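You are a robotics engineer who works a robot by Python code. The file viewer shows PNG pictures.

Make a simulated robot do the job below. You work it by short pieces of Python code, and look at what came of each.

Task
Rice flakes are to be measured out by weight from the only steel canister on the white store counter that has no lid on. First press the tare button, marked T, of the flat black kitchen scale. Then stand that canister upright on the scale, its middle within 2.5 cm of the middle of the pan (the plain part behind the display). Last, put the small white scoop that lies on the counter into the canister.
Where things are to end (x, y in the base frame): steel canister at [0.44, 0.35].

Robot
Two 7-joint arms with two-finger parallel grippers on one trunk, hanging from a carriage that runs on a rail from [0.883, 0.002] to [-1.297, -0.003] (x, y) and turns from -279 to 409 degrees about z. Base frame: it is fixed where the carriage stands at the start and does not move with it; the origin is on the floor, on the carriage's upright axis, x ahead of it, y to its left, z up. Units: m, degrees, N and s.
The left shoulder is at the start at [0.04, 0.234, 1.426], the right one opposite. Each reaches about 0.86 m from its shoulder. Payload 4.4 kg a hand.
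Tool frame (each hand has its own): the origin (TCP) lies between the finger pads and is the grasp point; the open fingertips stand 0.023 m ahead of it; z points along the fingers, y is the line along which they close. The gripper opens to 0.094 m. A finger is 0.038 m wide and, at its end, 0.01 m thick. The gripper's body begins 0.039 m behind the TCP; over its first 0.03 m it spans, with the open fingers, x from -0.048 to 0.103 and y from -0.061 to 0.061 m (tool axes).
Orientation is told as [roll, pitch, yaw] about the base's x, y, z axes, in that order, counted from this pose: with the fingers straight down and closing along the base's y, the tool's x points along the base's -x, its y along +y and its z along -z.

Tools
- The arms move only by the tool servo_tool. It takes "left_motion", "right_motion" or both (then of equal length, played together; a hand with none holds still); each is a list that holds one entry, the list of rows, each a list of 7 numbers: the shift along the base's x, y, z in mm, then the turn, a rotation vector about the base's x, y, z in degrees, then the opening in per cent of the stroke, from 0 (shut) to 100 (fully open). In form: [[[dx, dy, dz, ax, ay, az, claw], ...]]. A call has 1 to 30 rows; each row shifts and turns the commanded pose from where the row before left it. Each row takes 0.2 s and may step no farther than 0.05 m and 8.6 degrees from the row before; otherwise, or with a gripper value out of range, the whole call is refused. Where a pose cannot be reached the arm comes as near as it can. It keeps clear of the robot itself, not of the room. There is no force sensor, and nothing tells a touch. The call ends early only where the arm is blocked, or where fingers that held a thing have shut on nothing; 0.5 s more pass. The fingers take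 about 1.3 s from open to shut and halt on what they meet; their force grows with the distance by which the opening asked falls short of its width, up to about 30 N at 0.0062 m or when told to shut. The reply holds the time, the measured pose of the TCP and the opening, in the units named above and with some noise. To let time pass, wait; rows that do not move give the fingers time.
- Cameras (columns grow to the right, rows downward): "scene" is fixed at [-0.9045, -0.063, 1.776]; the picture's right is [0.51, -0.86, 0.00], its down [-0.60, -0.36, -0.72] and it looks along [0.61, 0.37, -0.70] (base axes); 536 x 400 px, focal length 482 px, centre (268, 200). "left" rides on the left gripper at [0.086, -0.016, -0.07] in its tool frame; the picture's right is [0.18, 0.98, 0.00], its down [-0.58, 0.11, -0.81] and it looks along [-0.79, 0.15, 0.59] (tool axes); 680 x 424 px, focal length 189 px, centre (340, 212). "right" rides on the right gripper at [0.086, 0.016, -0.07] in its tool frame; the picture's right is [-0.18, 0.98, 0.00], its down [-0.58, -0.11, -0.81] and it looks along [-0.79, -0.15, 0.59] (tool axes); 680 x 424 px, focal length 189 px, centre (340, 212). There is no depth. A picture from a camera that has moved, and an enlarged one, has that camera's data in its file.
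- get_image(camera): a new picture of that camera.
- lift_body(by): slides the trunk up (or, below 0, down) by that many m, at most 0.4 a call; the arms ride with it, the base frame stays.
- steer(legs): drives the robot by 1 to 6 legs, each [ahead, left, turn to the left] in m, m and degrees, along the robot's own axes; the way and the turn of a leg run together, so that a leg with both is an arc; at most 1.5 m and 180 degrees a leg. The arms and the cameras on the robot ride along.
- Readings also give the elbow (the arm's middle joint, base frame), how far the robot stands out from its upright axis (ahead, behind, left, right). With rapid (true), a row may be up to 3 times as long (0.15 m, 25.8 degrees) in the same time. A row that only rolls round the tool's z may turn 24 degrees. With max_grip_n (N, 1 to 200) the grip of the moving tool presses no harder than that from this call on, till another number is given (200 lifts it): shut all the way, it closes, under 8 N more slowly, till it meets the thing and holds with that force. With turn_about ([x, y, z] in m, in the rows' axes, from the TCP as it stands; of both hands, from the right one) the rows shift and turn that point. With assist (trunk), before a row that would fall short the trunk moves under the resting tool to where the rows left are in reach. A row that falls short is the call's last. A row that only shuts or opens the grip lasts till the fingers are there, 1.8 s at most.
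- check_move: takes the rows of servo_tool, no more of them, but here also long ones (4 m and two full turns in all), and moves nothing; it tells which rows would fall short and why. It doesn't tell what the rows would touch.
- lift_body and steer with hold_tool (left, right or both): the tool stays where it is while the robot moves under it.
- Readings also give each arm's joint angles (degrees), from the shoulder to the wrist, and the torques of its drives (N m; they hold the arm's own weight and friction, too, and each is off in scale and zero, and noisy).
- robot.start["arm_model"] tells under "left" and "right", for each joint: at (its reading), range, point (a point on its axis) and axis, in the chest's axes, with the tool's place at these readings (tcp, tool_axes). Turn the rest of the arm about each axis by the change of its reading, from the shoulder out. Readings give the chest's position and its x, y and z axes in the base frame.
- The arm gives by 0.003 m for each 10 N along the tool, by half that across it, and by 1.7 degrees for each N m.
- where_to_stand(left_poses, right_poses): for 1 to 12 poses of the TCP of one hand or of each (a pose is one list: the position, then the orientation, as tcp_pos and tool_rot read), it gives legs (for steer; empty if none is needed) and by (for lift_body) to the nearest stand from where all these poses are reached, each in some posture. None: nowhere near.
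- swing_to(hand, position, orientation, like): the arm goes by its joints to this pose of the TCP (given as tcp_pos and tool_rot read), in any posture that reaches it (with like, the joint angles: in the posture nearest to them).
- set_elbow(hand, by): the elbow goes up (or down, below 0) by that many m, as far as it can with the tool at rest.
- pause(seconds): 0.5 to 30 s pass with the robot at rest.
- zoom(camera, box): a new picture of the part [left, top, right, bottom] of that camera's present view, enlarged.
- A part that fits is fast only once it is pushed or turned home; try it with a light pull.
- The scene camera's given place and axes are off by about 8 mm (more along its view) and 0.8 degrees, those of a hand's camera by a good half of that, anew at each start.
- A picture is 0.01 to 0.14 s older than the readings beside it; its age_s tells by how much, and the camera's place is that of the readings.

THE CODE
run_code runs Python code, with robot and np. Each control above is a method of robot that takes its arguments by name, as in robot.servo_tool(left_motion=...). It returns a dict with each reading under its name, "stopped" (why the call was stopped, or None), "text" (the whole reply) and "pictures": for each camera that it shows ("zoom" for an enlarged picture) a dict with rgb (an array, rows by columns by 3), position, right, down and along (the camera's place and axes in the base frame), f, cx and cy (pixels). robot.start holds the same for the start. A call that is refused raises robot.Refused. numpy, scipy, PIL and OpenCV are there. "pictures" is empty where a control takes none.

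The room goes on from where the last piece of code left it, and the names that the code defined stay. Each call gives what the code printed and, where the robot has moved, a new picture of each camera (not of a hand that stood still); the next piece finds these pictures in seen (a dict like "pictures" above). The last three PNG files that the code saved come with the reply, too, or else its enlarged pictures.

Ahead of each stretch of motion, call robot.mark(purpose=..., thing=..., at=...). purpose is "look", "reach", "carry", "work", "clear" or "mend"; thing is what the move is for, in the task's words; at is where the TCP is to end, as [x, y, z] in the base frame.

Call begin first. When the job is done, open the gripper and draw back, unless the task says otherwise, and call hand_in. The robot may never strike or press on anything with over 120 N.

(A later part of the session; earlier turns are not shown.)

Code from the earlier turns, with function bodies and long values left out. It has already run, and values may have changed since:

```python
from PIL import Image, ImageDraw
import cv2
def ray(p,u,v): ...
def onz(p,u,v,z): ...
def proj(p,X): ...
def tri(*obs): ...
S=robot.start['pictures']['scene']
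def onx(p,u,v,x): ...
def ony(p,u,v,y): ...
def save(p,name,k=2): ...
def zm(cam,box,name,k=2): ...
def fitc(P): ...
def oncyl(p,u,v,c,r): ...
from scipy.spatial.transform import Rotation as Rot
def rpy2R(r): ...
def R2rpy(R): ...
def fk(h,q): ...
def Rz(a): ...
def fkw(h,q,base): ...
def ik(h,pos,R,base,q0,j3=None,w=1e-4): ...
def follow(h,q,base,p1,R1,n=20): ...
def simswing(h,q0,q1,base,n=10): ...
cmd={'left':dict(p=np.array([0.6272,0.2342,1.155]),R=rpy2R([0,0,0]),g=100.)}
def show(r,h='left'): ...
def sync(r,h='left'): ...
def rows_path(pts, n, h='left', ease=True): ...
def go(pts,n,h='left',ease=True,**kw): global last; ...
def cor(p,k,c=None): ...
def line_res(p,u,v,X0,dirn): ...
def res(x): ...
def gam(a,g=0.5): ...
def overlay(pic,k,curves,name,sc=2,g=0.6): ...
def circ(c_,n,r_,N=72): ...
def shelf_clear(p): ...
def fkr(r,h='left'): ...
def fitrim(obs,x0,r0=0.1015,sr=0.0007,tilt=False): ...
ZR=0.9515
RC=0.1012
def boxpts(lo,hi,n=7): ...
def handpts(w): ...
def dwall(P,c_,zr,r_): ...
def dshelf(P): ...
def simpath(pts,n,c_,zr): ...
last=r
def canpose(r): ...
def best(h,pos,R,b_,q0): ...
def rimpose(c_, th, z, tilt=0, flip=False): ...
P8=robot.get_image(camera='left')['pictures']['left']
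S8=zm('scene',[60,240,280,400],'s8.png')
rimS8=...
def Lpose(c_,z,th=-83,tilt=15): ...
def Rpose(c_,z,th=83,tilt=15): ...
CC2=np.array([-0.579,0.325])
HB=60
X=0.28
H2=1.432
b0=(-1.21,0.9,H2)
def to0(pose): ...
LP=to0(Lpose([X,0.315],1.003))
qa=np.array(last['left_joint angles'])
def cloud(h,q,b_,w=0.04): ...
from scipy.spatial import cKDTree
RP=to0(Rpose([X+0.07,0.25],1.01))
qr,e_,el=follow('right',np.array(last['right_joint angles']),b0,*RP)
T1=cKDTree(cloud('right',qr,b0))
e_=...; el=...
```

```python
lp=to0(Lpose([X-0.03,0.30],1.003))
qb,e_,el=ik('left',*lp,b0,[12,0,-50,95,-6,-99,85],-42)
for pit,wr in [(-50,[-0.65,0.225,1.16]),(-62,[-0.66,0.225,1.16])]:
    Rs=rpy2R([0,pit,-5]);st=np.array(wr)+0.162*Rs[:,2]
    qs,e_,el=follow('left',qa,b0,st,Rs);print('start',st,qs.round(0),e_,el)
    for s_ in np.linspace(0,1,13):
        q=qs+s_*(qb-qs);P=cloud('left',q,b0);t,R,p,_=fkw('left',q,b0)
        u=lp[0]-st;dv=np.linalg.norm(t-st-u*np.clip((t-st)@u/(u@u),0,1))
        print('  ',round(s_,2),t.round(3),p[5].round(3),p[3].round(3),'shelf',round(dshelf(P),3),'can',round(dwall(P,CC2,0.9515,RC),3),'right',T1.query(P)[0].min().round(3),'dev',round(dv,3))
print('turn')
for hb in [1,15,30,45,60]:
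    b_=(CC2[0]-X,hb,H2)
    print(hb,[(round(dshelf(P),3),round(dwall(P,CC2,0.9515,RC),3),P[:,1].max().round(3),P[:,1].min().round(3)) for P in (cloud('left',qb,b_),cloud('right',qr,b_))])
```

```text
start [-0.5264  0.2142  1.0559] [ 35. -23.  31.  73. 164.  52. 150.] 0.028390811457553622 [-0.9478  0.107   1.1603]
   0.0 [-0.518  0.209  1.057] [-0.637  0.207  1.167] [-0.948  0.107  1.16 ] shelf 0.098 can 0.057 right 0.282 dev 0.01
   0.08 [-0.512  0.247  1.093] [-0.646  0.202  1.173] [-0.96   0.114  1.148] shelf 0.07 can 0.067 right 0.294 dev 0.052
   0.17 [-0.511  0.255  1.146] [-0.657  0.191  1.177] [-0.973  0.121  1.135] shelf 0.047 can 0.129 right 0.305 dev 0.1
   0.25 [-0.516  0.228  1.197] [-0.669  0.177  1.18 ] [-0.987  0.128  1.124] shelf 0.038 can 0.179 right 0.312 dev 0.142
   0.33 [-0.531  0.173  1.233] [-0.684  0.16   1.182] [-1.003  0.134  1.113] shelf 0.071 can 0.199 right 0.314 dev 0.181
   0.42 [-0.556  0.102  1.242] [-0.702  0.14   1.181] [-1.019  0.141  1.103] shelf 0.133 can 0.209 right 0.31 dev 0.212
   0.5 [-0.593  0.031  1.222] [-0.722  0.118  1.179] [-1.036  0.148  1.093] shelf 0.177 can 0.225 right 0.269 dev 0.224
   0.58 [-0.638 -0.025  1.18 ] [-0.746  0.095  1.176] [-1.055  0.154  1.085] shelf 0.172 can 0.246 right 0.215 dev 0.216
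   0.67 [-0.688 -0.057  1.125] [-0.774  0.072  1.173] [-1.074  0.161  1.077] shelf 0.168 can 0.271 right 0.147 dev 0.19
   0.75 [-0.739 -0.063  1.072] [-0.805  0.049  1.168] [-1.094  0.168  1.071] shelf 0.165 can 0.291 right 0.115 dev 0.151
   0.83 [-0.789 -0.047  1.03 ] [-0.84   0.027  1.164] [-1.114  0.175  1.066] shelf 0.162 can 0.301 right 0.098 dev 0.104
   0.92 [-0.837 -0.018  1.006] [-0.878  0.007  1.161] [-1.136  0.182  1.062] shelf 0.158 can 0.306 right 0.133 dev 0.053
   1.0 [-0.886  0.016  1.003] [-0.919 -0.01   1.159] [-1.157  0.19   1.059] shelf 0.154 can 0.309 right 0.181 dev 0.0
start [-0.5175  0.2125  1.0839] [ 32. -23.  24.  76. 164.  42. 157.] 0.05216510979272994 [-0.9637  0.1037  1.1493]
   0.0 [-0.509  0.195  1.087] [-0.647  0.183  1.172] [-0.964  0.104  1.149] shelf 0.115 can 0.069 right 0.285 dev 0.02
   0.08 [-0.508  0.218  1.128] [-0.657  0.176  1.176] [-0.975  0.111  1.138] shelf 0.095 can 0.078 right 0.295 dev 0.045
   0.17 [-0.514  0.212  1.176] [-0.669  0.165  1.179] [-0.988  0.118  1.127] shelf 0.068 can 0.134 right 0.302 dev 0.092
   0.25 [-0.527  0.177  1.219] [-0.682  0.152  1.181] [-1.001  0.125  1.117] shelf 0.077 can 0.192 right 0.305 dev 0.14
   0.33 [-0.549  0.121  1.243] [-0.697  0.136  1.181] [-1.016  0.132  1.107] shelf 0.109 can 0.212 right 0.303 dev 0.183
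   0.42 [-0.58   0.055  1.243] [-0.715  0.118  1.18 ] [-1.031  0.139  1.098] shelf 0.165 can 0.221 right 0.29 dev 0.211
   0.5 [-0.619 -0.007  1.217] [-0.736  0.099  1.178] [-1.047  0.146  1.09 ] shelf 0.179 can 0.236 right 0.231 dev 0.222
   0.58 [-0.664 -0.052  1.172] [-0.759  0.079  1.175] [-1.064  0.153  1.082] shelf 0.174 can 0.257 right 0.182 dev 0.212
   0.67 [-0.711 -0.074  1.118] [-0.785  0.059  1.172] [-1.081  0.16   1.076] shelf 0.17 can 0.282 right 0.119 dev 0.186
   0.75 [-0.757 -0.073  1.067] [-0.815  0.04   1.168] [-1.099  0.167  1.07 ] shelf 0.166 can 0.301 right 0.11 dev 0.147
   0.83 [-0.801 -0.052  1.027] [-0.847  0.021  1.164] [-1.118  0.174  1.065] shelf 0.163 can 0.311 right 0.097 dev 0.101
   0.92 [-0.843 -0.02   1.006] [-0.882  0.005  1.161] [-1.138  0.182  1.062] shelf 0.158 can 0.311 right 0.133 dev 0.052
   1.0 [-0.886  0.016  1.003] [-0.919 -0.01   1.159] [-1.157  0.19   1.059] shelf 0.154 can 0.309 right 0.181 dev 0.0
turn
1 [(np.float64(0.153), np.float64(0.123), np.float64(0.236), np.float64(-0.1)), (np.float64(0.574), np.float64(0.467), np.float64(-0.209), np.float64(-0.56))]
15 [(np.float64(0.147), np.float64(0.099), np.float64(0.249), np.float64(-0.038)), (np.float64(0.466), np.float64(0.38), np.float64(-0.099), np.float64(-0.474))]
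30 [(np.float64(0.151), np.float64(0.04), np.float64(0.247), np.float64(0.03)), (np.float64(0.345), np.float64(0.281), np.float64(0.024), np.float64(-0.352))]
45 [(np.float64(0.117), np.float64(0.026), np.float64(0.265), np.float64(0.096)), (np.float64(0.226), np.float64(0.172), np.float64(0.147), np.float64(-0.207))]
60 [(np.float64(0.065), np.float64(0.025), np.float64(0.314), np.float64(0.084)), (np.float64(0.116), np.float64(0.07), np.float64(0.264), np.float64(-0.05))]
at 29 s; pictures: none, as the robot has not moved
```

```python
def evalpath(qs_):
    L_=0;ms=1;mr=1;mc=1;dvs=[]
    for q0_,q1_ in zip(qs_[:-1],qs_[1:]):
        Tt=[]
        for s_ in np.linspace(0,1,9):
            q=q0_+s_*(q1_-q0_);P=cloud('left',q,b0);Tt.append(fkw('left',q,b0)[0]);ms=min(ms,dshelf(P));mr=min(mr,T1.query(P[::3])[0].min());mc=min(mc,dwall(P,CC2,0.9515,RC))
        Tt=np.array(Tt);L_+=np.linalg.norm(np.diff(Tt,axis=0),axis=1).sum();u=Tt[-1]-Tt[0]
        dvs.append(round(float(np.linalg.norm(Tt-Tt[0]-np.clip((Tt-Tt[0])@u/(u@u),0,1)[:,None]*u,axis=1).max()),3))
    return round(L_,3),round(ms,3),round(mr,3),round(mc,3),dvs
for qm in [[20,-12,0,90,90,-25,125],[20,-12,0,90,110,-15,135],[18,-12,-3,90,120,20,140],[15,-12,-5,90,100,15,130],[12,-12,-5,90,80,-20,120],[12,-12,-8,88,62,-15,110],[8,-12,-5,90,60,-25,110],[10,-14,0,92,70,-30,110]]:
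    qm=np.array(qm,float);t,R,p,_=fkw('left',qm,b0);print(qm,t.round(3),R2rpy(R).round(0),evalpath([qa,qm,qb]))
```

```text
[ 20. -12.   0.  90.  90. -25. 125.] [-0.567  0.093  1.245] [125.  47. -88.] (np.float64(0.957), np.float64(-0.0), np.float64(0.103), np.float64(0.027), [0.153, 0.109])
[ 20. -12.   0.  90. 110. -15. 135.] [-0.562  0.125  1.255] [119.  17. -95.] (np.float64(0.961), np.float64(0.004), np.float64(0.103), np.float64(0.027), [0.13, 0.133])
[ 18. -12.  -3.  90. 120.  20. 140.] [-0.555  0.176  1.182] [ 95.  -4. -78.] (np.float64(0.89), np.float64(0.04), np.float64(0.092), np.float64(0.026), [0.086, 0.175])
[ 15. -12.  -5.  90. 100.  15. 130.] [-0.571  0.155  1.176] [101.  26. -75.] (np.float64(0.868), np.float64(0.023), np.float64(0.097), np.float64(0.027), [0.101, 0.158])
[ 12. -12.  -5.  90.  80. -20. 120.] [-0.599  0.061  1.159] [117.  61. -91.] (np.float64(0.853), np.float64(0.014), np.float64(0.094), np.float64(0.027), [0.135, 0.102])
[ 12. -12.  -8.  88.  62. -15. 110.] [-0.595  0.047  1.135] [-179.   83.  -21.] (np.float64(0.846), np.float64(0.009), np.float64(0.092), np.float64(0.027), [0.139, 0.093])
[  8. -12.  -5.  90.  60. -25. 110.] [-0.622  0.051  1.096] [-122.   89.   30.] (np.float64(0.801), np.float64(0.001), np.float64(0.102), np.float64(0.027), [0.133, 0.081])
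[ 10. -14.   0.  92.  70. -30. 110.] [-0.613  0.069  1.138] [130.  78. -79.] (np.float64(0.822), np.float64(0.001), np.float64(0.103), np.float64(0.027), [0.139, 0.087])
at 29 s; pictures: none, as the robot has not moved
```

```python
robot.mark(purpose='clear',thing='steel canister with no lid',at=[-0.605,0.215,1.0])
r=robot.servo_tool(left_motion=[[[0,0,-3,0,0,0,0],[0,0,0,0,0,0,40]]]);show(r)
r=robot.lift_body(by=0.076);last=r;show(r);sync(r);sync(r,'right');cmd['left']['g']=40
def go2(pl,pr,n,**kw):
    global last
    rl,_=rows_path(pl,n);rr,_=rows_path(pr,n,'right')
    ck=robot.check_move(left_motion=[rl],right_motion=[rr])['text']
    if 'every row' not in ck:print(ck);return None
    r=robot.servo_tool(left_motion=[rl],right_motion=[rr],**kw);last=r
    for h,p_ in(('left',pl),('right',pr)):
        cmd[h].update(p=np.array(p_[-1][0],float),R=p_[-1][1],g=p_[-1][2])
        if r['stopped']:sync(r,h)
        show(r,h)
    return r
robot.mark(purpose='reach',thing='steel canister with no lid',at=[float(v) for v in RP[0]])
r=go2([(cmd['left']['p']+[0,-0.015,0.008],cmd['left']['R'],40)],[(RP[0],RP[1],40)],9)
qm=np.array([16,-14,0,91,126,21,141.]);print(evalpath([np.array(last['left_joint angles']),qm,qb]))
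```

```text
stopped None t 29.6 | tcp [-0.5996, 0.2309, 0.9192] [0.1, 0.1, -13.0] w 0.0369 
 q [42.1, -19.0, 37.2, 60.6, 143.1, 89.6, 146.3] tau [22.86, -4.0, -4.3, 10.61, -0.33, 0.36, -0.23] 
 elbow [-0.9122, 0.1311, 1.1101] chest [-1.2101, -0.0027, 1.3574] [-1.2094, -0.0005, 0.9]
stopped None t 31.1 | tcp [-0.603, 0.2304, 0.9928] [0.1, 0.1, -13.0] w 0.0369 
 q [42.3, -19.3, 37.9, 60.9, 142.6, 89.7, 145.9] tau [24.55, -4.15, -3.86, 9.99, -0.37, 0.28, -0.23] 
 elbow [-0.9113, 0.1287, 1.1808] chest [-1.2105, -0.0025, 1.4331] [-1.2095, -0.0005, 0.9]
stopped None t 33.4 | tcp [-0.602, 0.2147, 1.0027] [0.1, 0.1, -13.0] w 0.0369 
 q [40.5, -18.7, 31.4, 62.4, 146.7, 92.6, 149.2] tau [23.05, -4.23, -2.48, 10.9, -0.42, 0.26, -0.05] 
 elbow [-0.9164, 0.1333, 1.1751] chest [-1.2103, -0.0025, 1.4336] [-1.2094, -0.0005, 0.9]
stopped None t 33.4 | tcp [-0.7739, -0.2677, 1.0105] [-0.1, -15.2, 23.8] w 0.0372 
 q [70.5, 55.7, -112.6, 111.9, -131.5, 49.5, -128.9] tau [13.88, 5.78, 4.92, 0.84, 0.01, -0.42, -0.11] 
 elbow [-0.9448, -0.5272, 1.3406] chest [-1.2103, -0.0025, 1.4336] [-1.2094, -0.0005, 0.9]
(np.float64(0.848), np.float64(0.065), np.float64(0.09), np.float64(0.023), [0.07, 0.183])
at 33 s; pictures: scene, right, left
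```

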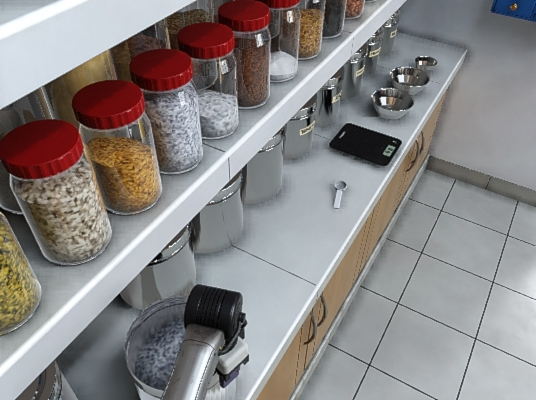

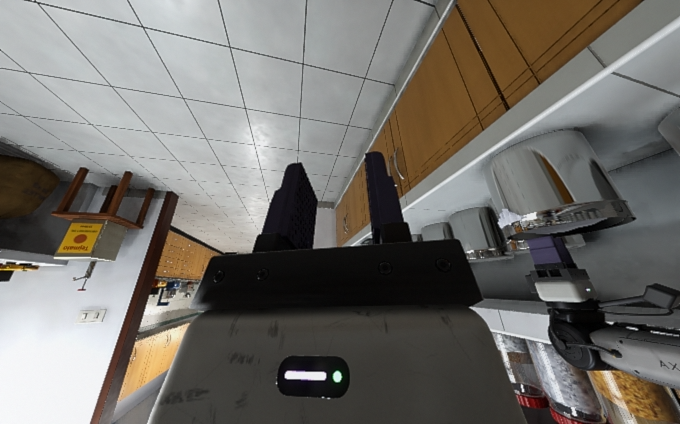

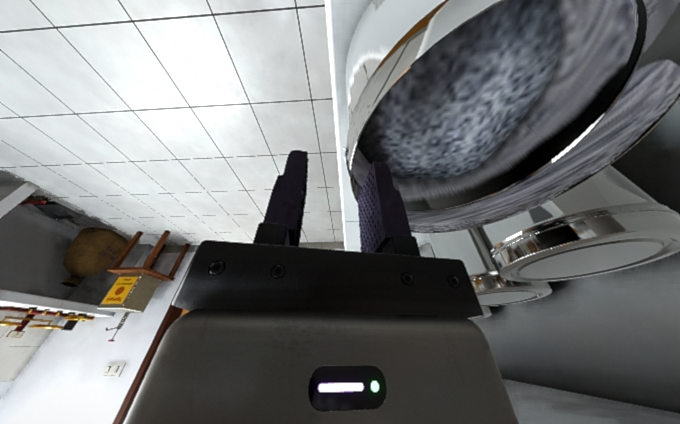

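```python
b0=(-1.2103,0.9,1.4336)
tm,Rm,_,_=fkw('left',qm,b0);tm=tm+[0,-0.0025,0]
robot.mark(purpose='reach',thing='steel canister with no lid',at=[float(v) for v in lp[0]])
r=robot.swing_to(hand='left',position=[float(v) for v in tm],orientation=[float(v) for v in R2rpy(Rm)],like=[float(v) for v in qm]);last=r;show(r)
qn=np.array(r['left_joint angles']);ev=evalpath([qn,qb]);print(ev)
if r['stopped'] is None and ev[1]>0.04 and ev[2]>0.05 and ev[4][0]<0.195:
    r=robot.swing_to(hand='left',position=[float(v) for v in lp[0]],orientation=[float(v) for v in R2rpy(lp[1])],like=[float(v) for v in qb]);last=r;show(r)
```

```text
stopped stopped (left hand): the arm was blocked; the commanded pose is now the measured one t 38.4 | tcp [-0.5182, 0.0361, 1.2965] [-117.2, 10.1, 53.7] w 0.0369 
 q [43.1, 13.1, -44.8, 78.1, 63.6, 16.0, 72.9] tau [23.37, -0.79, 7.0, 11.66, -0.38, 1.08, -0.14] 
 elbow [-0.9058, 0.2997, 1.176] chest [-1.2103, -0.0028, 1.4329] [-1.2094, -0.0005, 0.8]
(np.float64(0.549), np.float64(-0.01), np.float64(0.085), np.float64(0.214), [0.123])
at 38 s; pictures: scene, left
```

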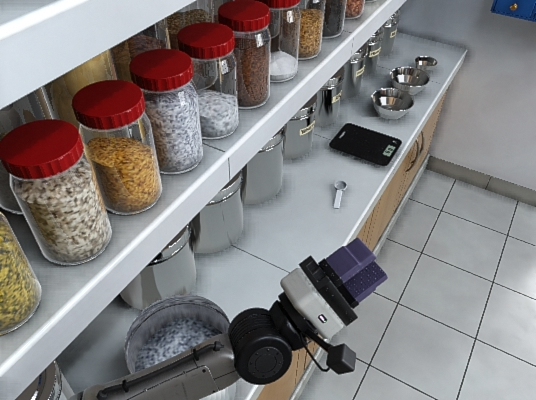

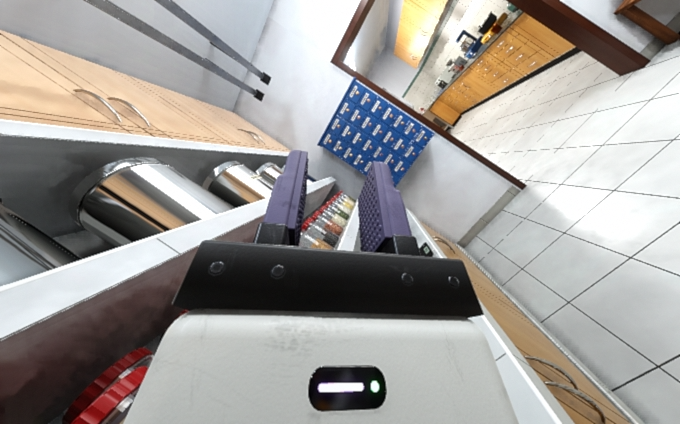

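```python
print(last['text'])
qa2=np.array([40.5,-18.7,31.4,62.4,146.7,92.6,149.2]);qn=np.array(last['left_joint angles'])
qx=qa2+(qn-qa2)*(91-62.4)/(qn[3]-62.4);t,R,p,_=fkw('left',qx,b0);print(qx,t,R2rpy(R),tm,R2rpy(Rm),p[3])
Sn=robot.get_image(camera='scene')['pictures']['scene']
df=np.abs(cv2.GaussianBlur(Sn['rgb'].astype(float),(0,0),1)-cv2.GaussianBlur(S['rgb'].astype(float),(0,0),1))
Image.fromarray(np.clip(df*4,0,255).astype(np.uint8)).resize((1072,800)).save('df.png')
Wn=zm('right',[440,150,680,424],'wn.png')
```

```text
clock: 38.4
left_tcp_pos: [-0.5182, 0.0361, 1.2965]
left_tool_rot: [-117.2, 10.1, 53.7]
left_gripper_width: 0.0369
left_joint angles: [43.1, 13.1, -44.8, 78.1, 63.6, 16.0, 72.9]
left_joint torques: [23.37, -0.79, 7.0, 11.66, -0.38, 1.08, -0.14]
left_elbow: [-0.9058, 0.2997, 1.176]
right_tcp_pos: [-0.7743, -0.268, 1.0103]
right_tool_rot: [0.1, -15.0, 23.7]
right_gripper_width: 0.0372
right_joint angles: [70.5, 55.6, -112.5, 111.9, -131.4, 49.6, -128.9]
right_joint torques: [14.78, 6.36, 5.08, 1.29, -0.05, -0.36, -0.06]
right_elbow: [-0.9446, -0.5281, 1.34]
trunk travel left (down, up): [-0.569, 0.201]
robot x, y, heading: [-1.2094, -0.0005, 0.8]
stands out: [0.729, 0.094, 0.38, 0.606]
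chest position: [-1.2103, -0.0028, 1.4329]
chest axes: [[0.9999, 0.0143, 0.0], [-0.0143, 0.9999, -0.0004], [0.0, 0.0004, 1.0]]
stopped (left hand): the arm was blocked; the commanded pose is now the measured one
[  45.2363   39.2287 -107.4102   91.       -4.6796  -46.9389   10.2076] [-0.7796  0.2182  0.8579] [ 36.7404   0.2489 -96.6261] [-0.5653  0.1833  1.1605] [ 90.5782 -13.1278 -75.6751] [-0.9646  0.452   1.2094]
at 38 s; pictures: df.png, wn.png
```

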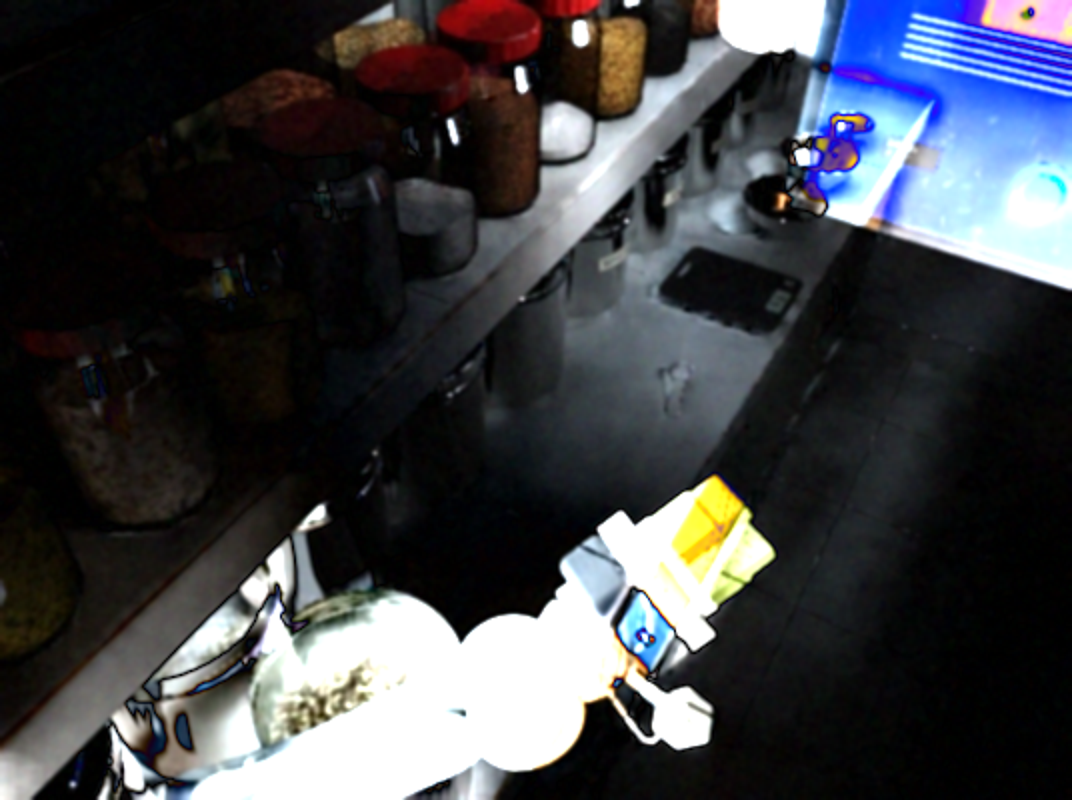

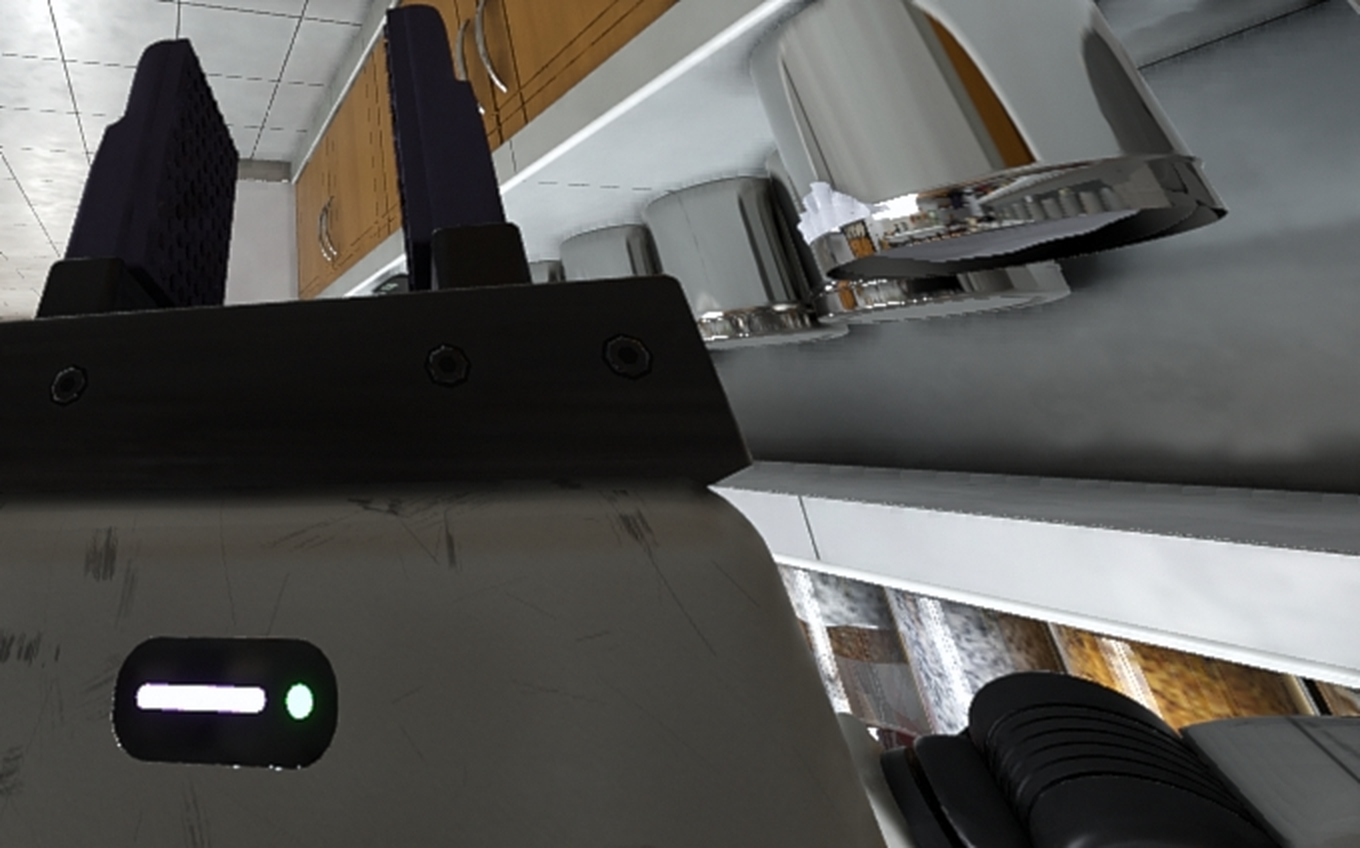

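```python
b0=(-1.2103,0.82,1.4329)
def cart_from_joints(Qs,ns):
    out=[]
    for q0_,q1_,n in zip(Qs[:-1],Qs[1:],ns):
        for s_ in np.linspace(0,1,n+1)[1:]:
            t,R,_,_=fkw('left',q0_+s_*(q1_-q0_),b0);out.append((t,R))
    return out
def simcart(path,q,show_=True):
    for t,R in path:
        q,e_,el=follow('left',q,b0,t,R,3);P=cloud('left',q,b0)
        if show_:print('  ',t.round(3),q.round(0),round(e_,4),'elb',el.round(3),'can',round(dwall(P,CC2,0.9515,RC),3),'right',T1.query(P)[0].min().round(3))
    return q
qb2,e_,el=ik('left',*lp,b0,qb,-52);print(qb2,el)
for qv in ([34,4,-42,86,60,-25,73],[30,4,-35,88,45,-30,76]):
    path=cart_from_joints([qn,np.array(qv,float),qb2],[6,12]);print(qv);simcart(path,qn)
```

```text
[   7.6506    4.5606  -51.994   111.6166   -6.6689 -112.2881   86.1418] [-1.1047  0.2412  1.0635]
[34, 4, -42, 86, 60, -25, 73]
   [-0.53   0.012  1.279] [ 42.  12. -45.  79.  65.  10.  72.] 0.0 elb [-0.91   0.294  1.172] can 0.216 right 0.266
   [-0.543 -0.014  1.262] [ 40.  10. -44.  81.  65.   3.  70.] 0.0 elb [-0.917  0.284  1.163] can 0.217 right 0.241
   [-0.559 -0.039  1.246] [ 38.   8. -43.  82.  64.  -5.  70.] 0.0 elb [-0.925  0.271  1.154] can 0.22 right 0.216
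   [-0.576 -0.061  1.232] [ 37.   7. -42.  83.  62. -12.  72.] 0.0 elb [-0.932  0.261  1.147] can 0.225 right 0.192
   [-0.596 -0.082  1.218] [ 36.   6. -43.  85.  60. -18.  74.] 0.0 elb [-0.936  0.256  1.143] can 0.229 right 0.172
   [-0.617 -0.1    1.205] [ 35.   6. -45.  86.  60. -23.  76.] 0.0 elb [-0.938  0.253  1.141] can 0.232 right 0.155
   [-0.642 -0.109  1.175] [ 34.   6. -47.  88.  54. -29.  78.] 0.0 elb [-0.946  0.257  1.134] can 0.234 right 0.128
   [-0.666 -0.112  1.146] [ 33.   7. -49.  90.  49. -36.  81.] 0.0 elb [-0.954  0.261  1.129] can 0.237 right 0.106
   [-0.69  -0.112  1.118] [ 32.   8. -51.  92.  44. -42.  83.] 0.0 elb [-0.961  0.266  1.125] can 0.24 right 0.096
   [-0.713 -0.107  1.092] [ 31.   9. -54.  95.  39. -49.  85.] 0.0 elb [-0.967  0.271  1.121] can 0.244 right 0.089
   [-0.735 -0.099  1.069] [ 30.  10. -56.  97.  35. -56.  88.] 0.0 elb [-0.973  0.275  1.118] can 0.248 right 0.086
   [-0.757 -0.088  1.048] [ 29.  11. -58.  99.  31. -63.  91.] 0.0 elb [-0.979  0.28   1.115] can 0.253 right 0.086
   [-0.778 -0.074  1.032] [ 28.  11. -61. 101.  27. -70.  94.] 0.0 elb [-0.984  0.284  1.112] can 0.257 right 0.101
   [-0.799 -0.058  1.019] [ 28.  12. -63. 103.  24. -78.  96.] 0.0 elb [-0.989  0.288  1.11 ] can 0.262 right 0.117
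   [-0.82  -0.04   1.009] [ 27.  13. -65. 105.  21. -86.  99.] 0.0 elb [-0.994  0.291  1.108] can 0.266 right 0.13
   [-0.841 -0.022  1.004] [ 26.  13. -67. 107.  18. -94. 102.] 0.0 elb [-0.999  0.294  1.105] can 0.271 right 0.147
   [-0.863 -0.003  1.002] [  25.   13.  -69.  109.   16. -102.  106.] 0.0 elb [-1.006  0.296  1.102] can 0.276 right 0.165
   [-0.886  0.016  1.003] [  24.   14.  -70.  112.   14. -111.  109.] 0.0 elb [-1.013  0.297  1.099] can 0.283 right 0.181
[30, 4, -35, 88, 45, -30, 76]
   [-0.529  0.016  1.278] [ 42.  12. -44.  80.  64.   9.  70.] 0.0 elb [-0.912  0.296  1.17 ] can 0.215 right 0.267
   [-0.542 -0.004  1.259] [ 39.  10. -42.  81.  64.   1.  68.] 0.0 elb [-0.923  0.284  1.158] can 0.215 right 0.246
   [-0.554 -0.02   1.241] [ 36.   7. -38.  83.  59.  -8.  67.] 0.0 elb [-0.936  0.267  1.143] can 0.219 right 0.225
   [-0.568 -0.034  1.222] [ 33.   5. -36.  85.  54. -17.  70.] 0.0 elb [-0.948  0.255  1.133] can 0.224 right 0.207
   [-0.582 -0.045  1.203] [ 31.   4. -35.  86.  49. -24.  72.] 0.0 elb [-0.957  0.248  1.126] can 0.229 right 0.187
   [-0.597 -0.053  1.185] [ 30.   4. -35.  88.  45. -30.  75.] 0.0 elb [-0.965  0.244  1.12 ] can 0.234 right 0.169
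   [-0.621 -0.062  1.157] [ 28.   4. -37.  90.  41. -37.  77.] 0.0 elb [-0.975  0.246  1.114] can 0.238 right 0.142
   [-0.644 -0.068  1.13 ] [ 27.   5. -39.  92.  36. -43.  79.] 0.0 elb [-0.984  0.249  1.109] can 0.243 right 0.122
   [-0.668 -0.07   1.104] [ 25.   5. -41.  94.  32. -50.  80.] 0.0 elb [-0.992  0.251  1.104] can 0.249 right 0.109
   [-0.693 -0.068  1.081] [ 24.   6. -43.  96.  28. -56.  82.] 0.0 elb [-1.     0.255  1.1  ] can 0.255 right 0.095
   [-0.717 -0.064  1.061] [ 23.   7. -46.  98.  25. -63.  84.] 0.0 elb [-1.008  0.258  1.096] can 0.262 right 0.091
   [-0.741 -0.057  1.043] [ 22.   7. -48. 100.  21. -70.  86.] 0.0 elb [-1.015  0.261  1.093] can 0.27 right 0.099
   [-0.765 -0.048  1.028] [ 21.   8. -50. 102.  18. -76.  88.] 0.0 elb [-1.023  0.264  1.09 ] can 0.275 right 0.11
   [-0.789 -0.037  1.017] [ 20.   8. -52. 104.  14. -83.  90.] 0.0 elb [-1.03   0.267  1.087] can 0.282 right 0.122
   [-0.813 -0.024  1.009] [ 19.   9. -55. 106.  11. -90.  91.] 0.0 elb [-1.037  0.269  1.085] can 0.291 right 0.135
   [-0.837 -0.011  1.004] [ 18.   9. -57. 108.   9. -98.  93.] 0.0 elb [-1.044  0.271  1.082] can 0.294 right 0.152
   [-0.861  0.002  1.002] [  17.    9.  -59.  110.    6. -105.   95.] 0.0 elb [-1.052  0.272  1.079] can 0.3 right 0.168
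   [-0.886  0.016  1.003] [  15.   10.  -61.  112.    3. -113.   97.] 0.0 elb [-1.06   0.273  1.077] can 0.309 right 0.181
at 38 s; pictures: none, as the robot has not moved
```

```python
def rows_from(path,t0,R0_,g):
    rows=[]
    for t,R in path:
        rows.append([float(v) for v in list((t-t0)*1000)+list(Rot.from_matrix(R@R0_.T).as_rotvec(degrees=True))+[g]]);t0,R0_=t,R
    return rows
path=cart_from_joints([qn,np.array([40,8,-45,81,63,8,73.]),np.array([28,0,-35,90,48,-30,76.])],[2,7]);simcart(path,qn)
t0,R0_,_,_=fkw('left',qn,b0);rows=rows_from(path,t0,R0_,40);print(np.array(rows).round(1))
ck=robot.check_move(left_motion=[rows])['text'];print(ck)
```

```text
[-0.535  0.003  1.286] [ 42.  11. -45.  80.  65.  12.  72.] 0.0 elb [-0.91   0.287  1.17 ] can 0.218 right 0.259
   [-0.553 -0.032  1.279] [ 40.   8. -46.  81.  66.   9.  71.] 0.0 elb [-0.915  0.271  1.162] can 0.222 right 0.228
   [-0.563 -0.045  1.268] [ 39.   7. -44.  82.  66.   3.  69.] 0.0 elb [-0.923  0.264  1.154] can 0.224 right 0.212
   [-0.573 -0.057  1.257] [ 36.   5. -41.  84.  64.  -3.  68.] 0.0 elb [-0.934  0.252  1.144] can 0.228 right 0.199
   [-0.583 -0.067  1.246] [ 34.   3. -39.  85.  60. -10.  69.] 0.0 elb [-0.944  0.241  1.135] can 0.233 right 0.186
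   [-0.593 -0.075  1.235] [ 32.   2. -37.  86.  57. -15.  70.] 0.0 elb [-0.953  0.233  1.129] can 0.238 right 0.175
   [-0.603 -0.082  1.224] [ 31.   1. -36.  87.  53. -20.  73.] 0.0 elb [-0.961  0.228  1.123] can 0.243 right 0.166
   [-0.614 -0.088  1.213] [ 29.   1. -36.  89.  50. -25.  75.] 0.0 elb [-0.967  0.225  1.119] can 0.246 right 0.158
   [-0.624 -0.092  1.202] [ 28.   1. -36.  90.  48. -29.  77.] 0.0 elb [-0.973  0.223  1.115] can 0.25 right 0.152
[[-16.2 -36.2  -9.8   0.4   2.8  -4.3  40. ]
 [-18.3 -34.8  -7.7   0.3   2.6  -4.3  40. ]
 [ -9.7 -13.1 -10.6   2.5   2.4  -2.5  40. ]
 [-10.  -11.6 -10.7   2.6   2.4  -2.3  40. ]
 [-10.1 -10.  -10.8   2.6   2.5  -2.1  40. ]
 [-10.2  -8.5 -11.    2.6   2.5  -1.9  40. ]
 [-10.3  -6.9 -11.1   2.6   2.6  -1.8  40. ]
 [-10.3  -5.4 -11.2   2.6   2.7  -1.6  40. ]
 [-10.4  -3.9 -11.4   2.6   2.7  -1.4  40. ]]
every row is in reach
at 38 s; pictures: scene
```

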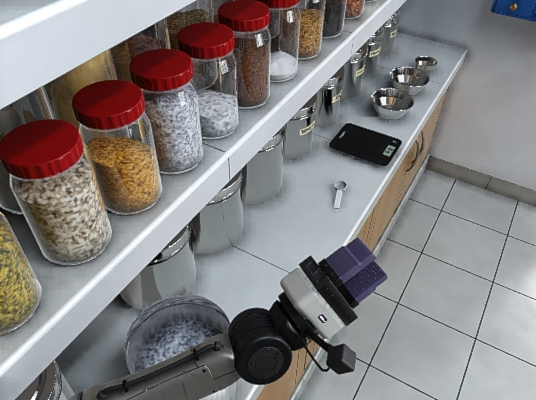

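```python
path=cart_from_joints([qn,np.array([41.5,11,-44,79,63,16,73.]),np.array([33,2,-37,84,62,12,73.])],[1,3]);simcart(path,qn)
rows=rows_from(path,t0,R0_,40)
robot.mark(purpose='mend',thing='left elbow away from the shelf',at=[float(v) for v in path[-1][0]])
r=robot.servo_tool(left_motion=[rows]);last=r;show(r);print(r['stands out'])
```

```text
[-0.529  0.021  1.294] [ 42.  11. -45.  79.  64.  16.  72.] 0.0 elb [-0.91   0.29   1.171] can 0.216 right 0.272
   [-0.542  0.003  1.291] [ 39.   9. -43.  81.  66.  16.  71.] 0.0 elb [-0.92   0.274  1.159] can 0.218 right 0.255
   [-0.555 -0.012  1.289] [ 37.   6. -41.  82.  67.  15.  70.] 0.0 elb [-0.931  0.258  1.147] can 0.224 right 0.241
   [-0.568 -0.025  1.287] [ 34.   4. -40.  84.  69.  14.  69.] 0.0 elb [-0.943  0.242  1.137] can 0.232 right 0.23
stopped None t 39.6 | tcp [-0.567, -0.0278, 1.2869] [-121.1, 23.3, 47.4] w 0.0369 
 q [34.1, 3.6, -39.5, 84.2, 68.2, 14.4, 68.7] tau [21.19, -4.95, 4.88, 12.42, -0.5, 0.81, -0.16] 
 elbow [-0.9452, 0.2377, 1.1331] chest [-1.2104, -0.0023, 1.433] [-1.2096, -0.0006, 0.8]
[0.675, 0.094, 0.312, 0.605]
at 40 s; pictures: scene, left
```

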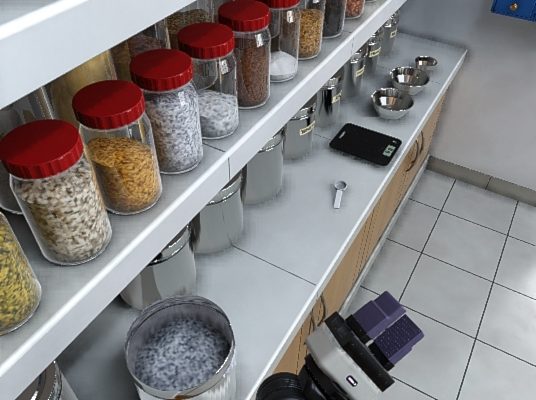

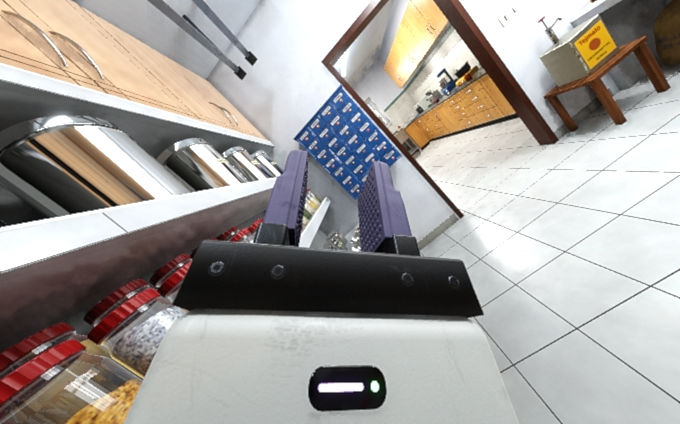

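```python
SC=zm('scene',[105,285,259,400],'sc.png')
qn=np.array(last['left_joint angles']);t0,R0_,_,_=fkw('left',qn,b0)
path=cart_from_joints([qn,np.array([25,-2,-30,91,52,-30,72.])],[7]);simcart(path,qn)
rows=rows_from(path,t0,R0_,40);ck=robot.check_move(left_motion=[rows])['text'];print(ck)
if 'every row' in ck:
    robot.mark(purpose='reach',thing='steel canister with no lid',at=[float(v) for v in lp[0]])
    r=robot.servo_tool(left_motion=[rows]);last=r;show(r);print(r['stands out'])
    qn=np.array(last['left_joint angles'])
    lp=to0(Lpose([X-0.03,0.305],1.005,tilt=20))
    qb3,e_,el=ik('left',*lp,b0,qb,-38);path=cart_from_joints([qn,qb3],[14]);simcart(path,qn)
```

```text
[-0.575 -0.036  1.279] [ 33.   3. -39.  85.  69.   9.  67.] 0.0 elb [-0.948  0.241  1.133] can 0.234 right 0.221
   [-0.582 -0.046  1.269] [ 32.   2. -37.  86.  69.   2.  65.] 0.0 elb [-0.955  0.234  1.127] can 0.238 right 0.21
   [-0.589 -0.056  1.258] [ 30.   0. -34.  87.  66.  -6.  64.] 0.0 elb [-0.966  0.222  1.12 ] can 0.243 right 0.198
   [-0.597 -0.064  1.246] [ 28.  -1. -32.  88.  62. -13.  66.] 0.0 elb [-0.975  0.214  1.115] can 0.249 right 0.189
   [-0.605 -0.07   1.234] [ 27.  -2. -31.  89.  58. -19.  68.] 0.0 elb [-0.981  0.21   1.111] can 0.252 right 0.18
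   [-0.614 -0.074  1.22 ] [ 26.  -2. -31.  90.  55. -24.  70.] 0.0 elb [-0.986  0.21   1.109] can 0.254 right 0.173
   [-0.622 -0.077  1.206] [ 25.  -1. -31.  91.  52. -29.  73.] 0.0 elb [-0.989  0.212  1.106] can 0.254 right 0.168
every row is in reach
stopped None t 41.5 | tcp [-0.6205, -0.0822, 1.2046] [-89.4, 18.7, 39.2] w 0.0369 
 q [24.7, -3.0, -28.9, 90.7, 51.6, -31.0, 71.4] tau [19.02, -6.01, 3.26, 11.91, 0.06, 1.0, 0.04] 
 elbow [-0.9919, 0.2022, 1.1047] chest [-1.2104, -0.0026, 1.433] [-1.2095, -0.0006, 0.8]
[0.623, 0.094, 0.297, 0.606]
   [-0.639 -0.086  1.18 ] [ 23.  -3. -31.  92.  46. -35.  72.] 0.0 elb [-1.002  0.205  1.1  ] can 0.262 right 0.14
   [-0.657 -0.091  1.155] [ 21.  -2. -32.  94.  40. -40.  73.] 0.0 elb [-1.012  0.207  1.095] can 0.268 right 0.115
   [-0.674 -0.093  1.132] [ 20.  -2. -34.  95.  34. -45.  74.] 0.0 elb [-1.022  0.209  1.09 ] can 0.274 right 0.098
   [-0.692 -0.092  1.109] [ 18.  -1. -36.  97.  28. -49.  75.] 0.0 elb [-1.031  0.212  1.086] can 0.281 right 0.09
   [-0.709 -0.089  1.088] [ 17.  -0. -38.  98.  23. -55.  76.] 0.0 elb [-1.04   0.215  1.082] can 0.288 right 0.081
   [-0.727 -0.083  1.069] [ 16.   0. -40. 100.  18. -60.  77.] 0.0 elb [-1.049  0.218  1.079] can 0.29 right 0.079
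   [-0.745 -0.075  1.052] [ 15.   1. -41. 101.  13. -65.  78.] 0.0 elb [-1.057  0.221  1.076] can 0.289 right 0.087
   [-0.762 -0.065  1.037] [ 13.   1. -43. 103.   9. -71.  79.] 0.0 elb [-1.064  0.225  1.074] can 0.289 right 0.097
   [-0.781 -0.053  1.025] [ 12.   2. -45. 104.   4. -78.  80.] 0.0 elb [-1.071  0.228  1.071] can 0.291 right 0.108
   [-0.799 -0.04   1.016] [ 11.   3. -47. 105.   1. -84.  81.] 0.0 elb [-1.079  0.231  1.069] can 0.294 right 0.121
   [-0.819 -0.026  1.009] [ 10.   3. -49. 107.  -3. -91.  82.] 0.0 elb [-1.086  0.234  1.068] can 0.294 right 0.136
   [-0.839 -0.011  1.005] [  9.   4. -50. 108.  -6. -98.  83.] 0.0 elb [-1.093  0.236  1.066] can 0.293 right 0.153
   [-0.86   0.004  1.004] [   8.    4.  -52.  110.  -10. -105.   84.] 0.0 elb [-1.1    0.237  1.064] can 0.297 right 0.168
   [-0.882  0.018  1.005] [   7.    4.  -53.  111.  -13. -112.   85.] 0.0 elb [-1.108  0.238  1.063] can 0.304 right 0.18
at 41 s; pictures: scene, left, sc.png
```

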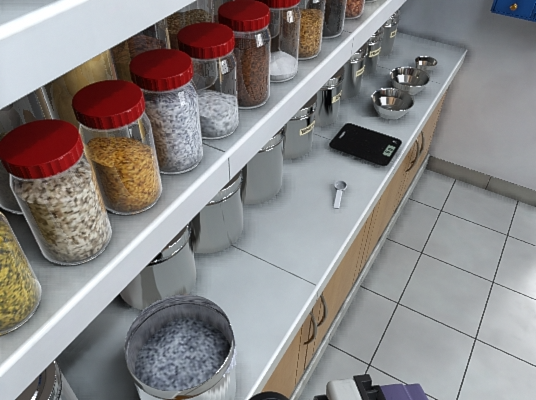

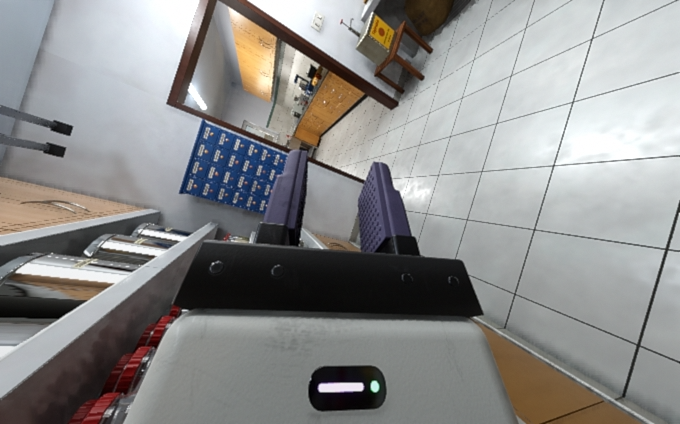

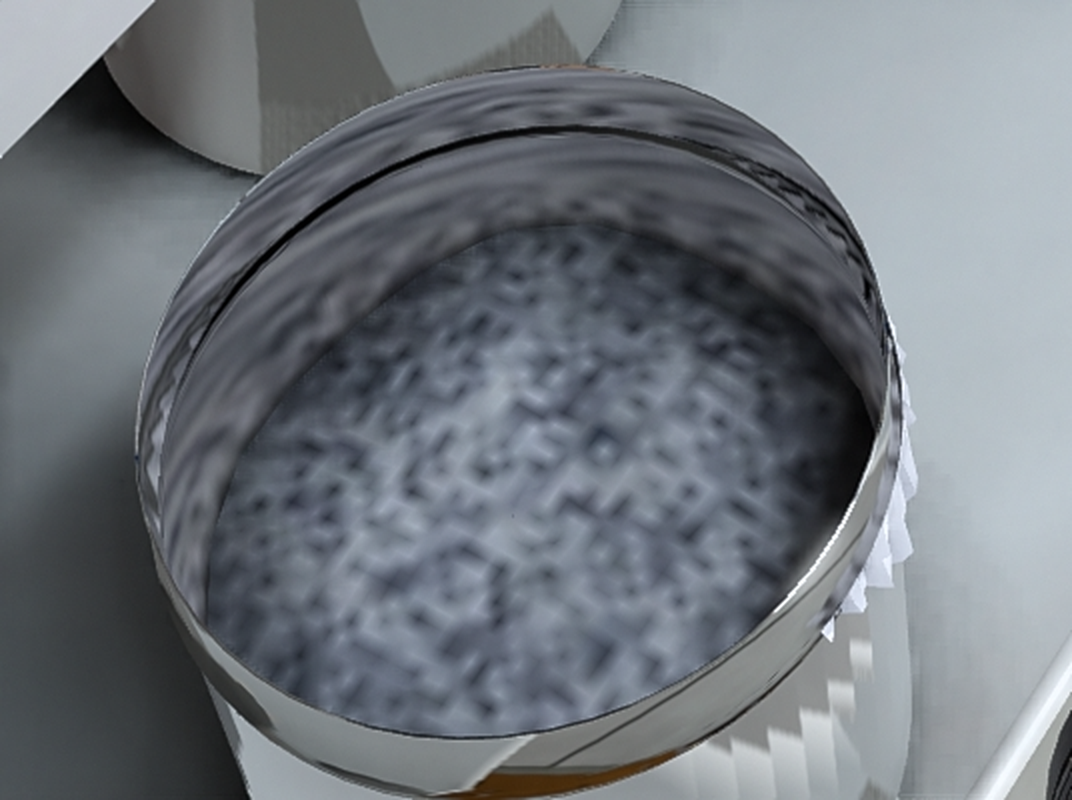

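```python
lp=to0(Lpose([X-0.02,0.325],1.008,tilt=27))
qb3,e_,el=ik('left',*lp,b0,qb,-38);path=cart_from_joints([qn,qb3],[15]);qe=simcart(path,qn,False);print(qe,fkw('left',qe,b0)[2][3])
t0,R0_,_,_=fkw('left',qn,b0);rows=rows_from(path,t0,R0_,40);print(np.linalg.norm(np.array(rows)[:,3:6],axis=1).max())
ck=robot.check_move(left_motion=[rows])['text'];print(ck)
if 'every row' in ck and qe[5]>-109:
    robot.mark(purpose='reach',thing='steel canister with no lid',at=[float(v) for v in lp[0]])
    r=robot.servo_tool(left_motion=[rows]);last=r;show(r);print(r['stands out'])
    ql=np.array(r['left_joint angles']);qr=np.array(r['right_joint angles'])
    def cloud2(h,q,b_):
        p=fkw(h,q,b_)[2];u=p[3]-p[1]
        return np.concatenate([cloud(h,q,b_)]+[circ(p[1]+s_*u,u,0.07,16) for s_ in np.linspace(0,1.15,10)])
    for hb in [1,15,30,45,60]:
        b_=(CC2[0]-X,hb,1.433)
        print(hb,[(round(float(dshelf(P)),3),round(float(dwall(P,CC2,0.9515,RC)),3)) for P in (cloud2('left',ql,b_),cloud2('right',qr,b_))])
```

```text
[   7.5992    2.4436  -52.3833  108.6718  -20.7633 -109.7227   81.7761] [-1.105   0.2272  1.0635]
7.1651132028780635
every row is in reach
at 41 s; pictures: scene
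```

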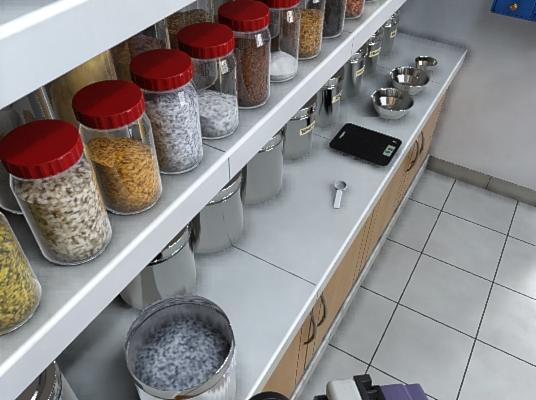

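```python
robot.mark(purpose='reach',thing='steel canister with no lid',at=[float(v) for v in lp[0]])
r=robot.servo_tool(left_motion=[rows]);last=r;show(r);print(r['stands out'])
ql=np.array(r['left_joint angles']);qr=np.array(r['right_joint angles'])
def cloud2(h,q,b_):
    p=fkw(h,q,b_)[2];u=p[3]-p[1]
    return np.concatenate([cloud(h,q,b_)]+[circ(p[1]+s_*u,u,0.07,16) for s_ in np.linspace(0,1.15,10)])
for hb in [1,15,30,45,60,63]:
    b_=(CC2[0]-X,hb,1.433)
    print(hb,[(round(float(dshelf(P)),3),round(float(dwall(P,CC2,0.9515,RC)),3)) for P in (cloud2('left',ql,b_),cloud2('right',qr,b_))])
print(cloud2('left',ql,b_)[:,2].min())
```

```text
stopped None t 44.9 | tcp [-0.8589, 0.0187, 1.0066] [-0.1, -26.7, 37.8] w 0.0369 
 q [7.6, 2.8, -52.3, 108.9, -20.2, -109.7, 81.7] tau [10.32, -7.1, 2.84, 11.0, -0.66, 0.32, -0.07] 
 elbow [-1.1045, 0.2251, 1.0633] chest [-1.2104, -0.0025, 1.4332] [-1.2096, -0.0006, 0.8]
[0.471, 0.094, 0.308, 0.605]
1 [(0.055, 0.065), (0.549, 0.465)]
15 [(0.045, 0.094), (0.463, 0.378)]
30 [(0.046, 0.037), (0.341, 0.279)]
45 [(0.064, 0.027), (0.223, 0.17)]
60 [(0.069, 0.027), (0.113, 0.069)]
63 [(0.06, 0.027), (0.089, 0.053)]
0.9752212706583587
at 45 s; pictures: scene, left
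```

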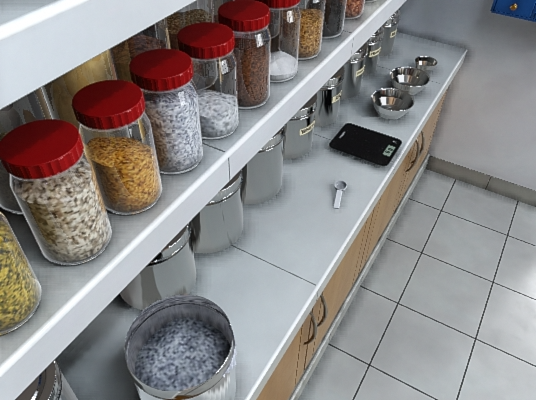

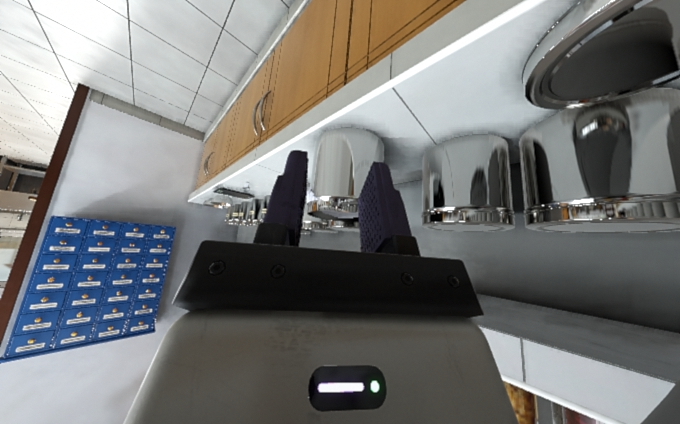

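```python
LD=zm('left',[440,0,680,240],'ld.png')
Pn=seen['left']
for z in [0.745,0.77,0.8]:print(z,fitc([onz(cor(Pn,'L'),u,v,z) for u,v in [(580,3),(545,38),(525,70),(528,95),(560,108),(620,100),(678,82)]])[:2])
```

```text
0.745 (array([-1.0876,  0.3307]), np.float64(0.13474333430261143))
0.77 (array([-1.0742,  0.2964]), np.float64(0.12284103379710944))
0.8 (array([-1.0581,  0.2553]), np.float64(0.10855827319050683))
at 45 s; pictures: ld.png
```

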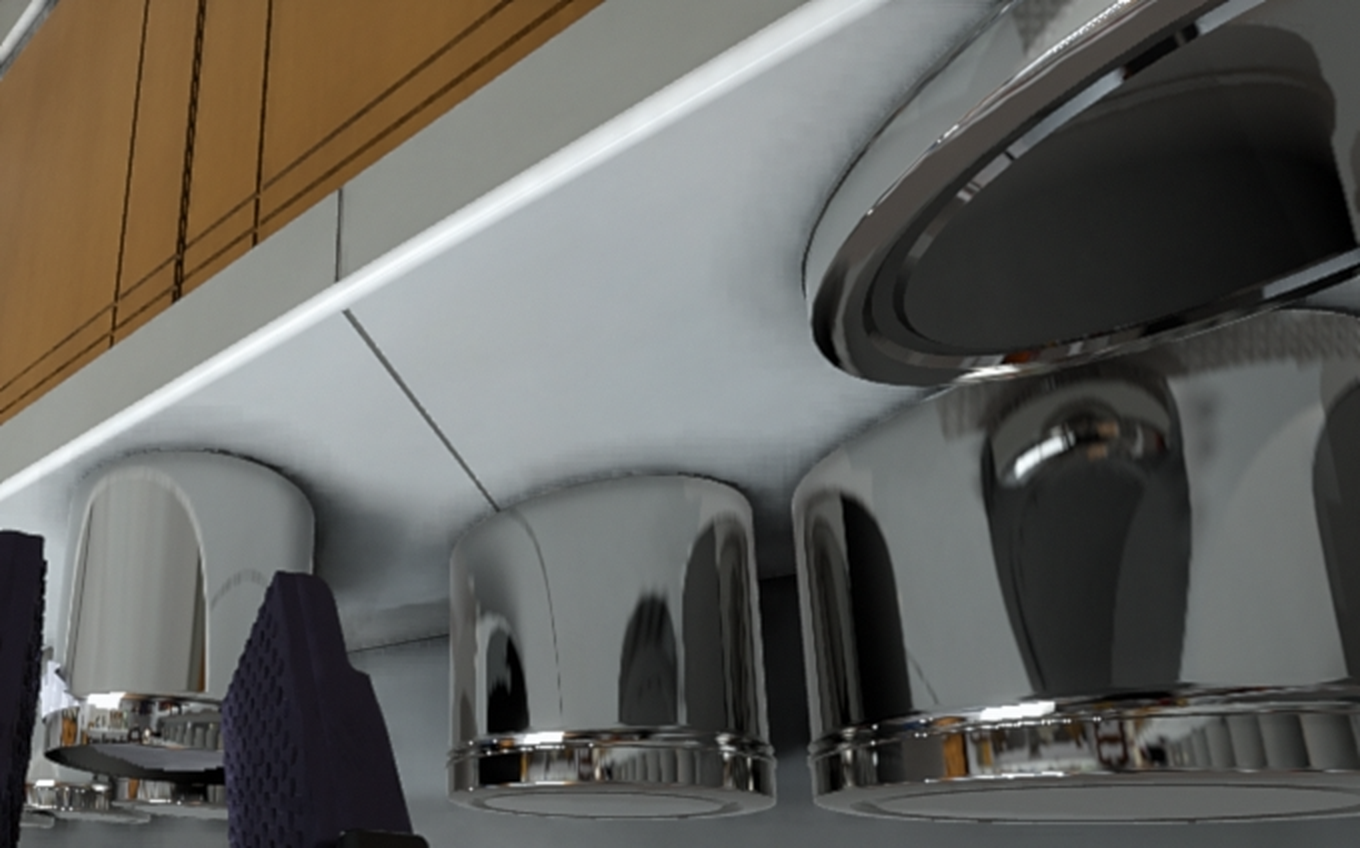

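```python
robot.mark(purpose='reach',thing='steel canister with no lid',at=[-0.70,0.31,1.007])
r=robot.steer(legs=[[0.35,-0.004,0],[0,0,59]]);last=r;show(r);show(r,'right');sync(r);sync(r,'right')
P9=robot.get_image(camera='left')['pictures']['left'];R9=robot.get_image(camera='right')['pictures']['right']
cur=[(circ([*CC2,ZR],[0,0,1],RC),'red'),(circ([*CC2,0.74],[0,0,1],RC),'yellow'),([[x_,0.365+0.0065*x_,1.146] for x_ in np.linspace(-1.2,1.4,80)],'cyan')]
overlay(P9,'L',cur,'p9.png');overlay(R9,'R',cur,'r9.png')
```

```text
stopped None t 49.6 | tcp [-0.6986, 0.3098, 1.0068] [0.1, -26.6, 97.1] w 0.0369 
 q [7.6, 2.8, -52.3, 109.0, -20.1, -109.7, 81.7] tau [9.65, -7.17, 2.15, 11.1, -0.8, 0.28, -0.06] 
 elbow [-1.003, 0.2042, 1.0635] chest [-0.8595, -0.0011, 1.4319] [-0.8542, -0.002, 60.3]
stopped None t 49.6 | tcp [-0.41, 0.2398, 1.0102] [0.0, -15.1, 83.2] w 0.0372 
 q [70.5, 55.6, -112.5, 111.9, -131.4, 49.7, -128.9] tau [14.56, 6.26, 5.02, 1.18, -0.12, -0.36, -0.03] 
 elbow [-0.2743, -0.0388, 1.345] chest [-0.8595, -0.0011, 1.4319] [-0.8542, -0.002, 60.3]
at 50 s; pictures: scene, right, left, p9.png, r9.png
```

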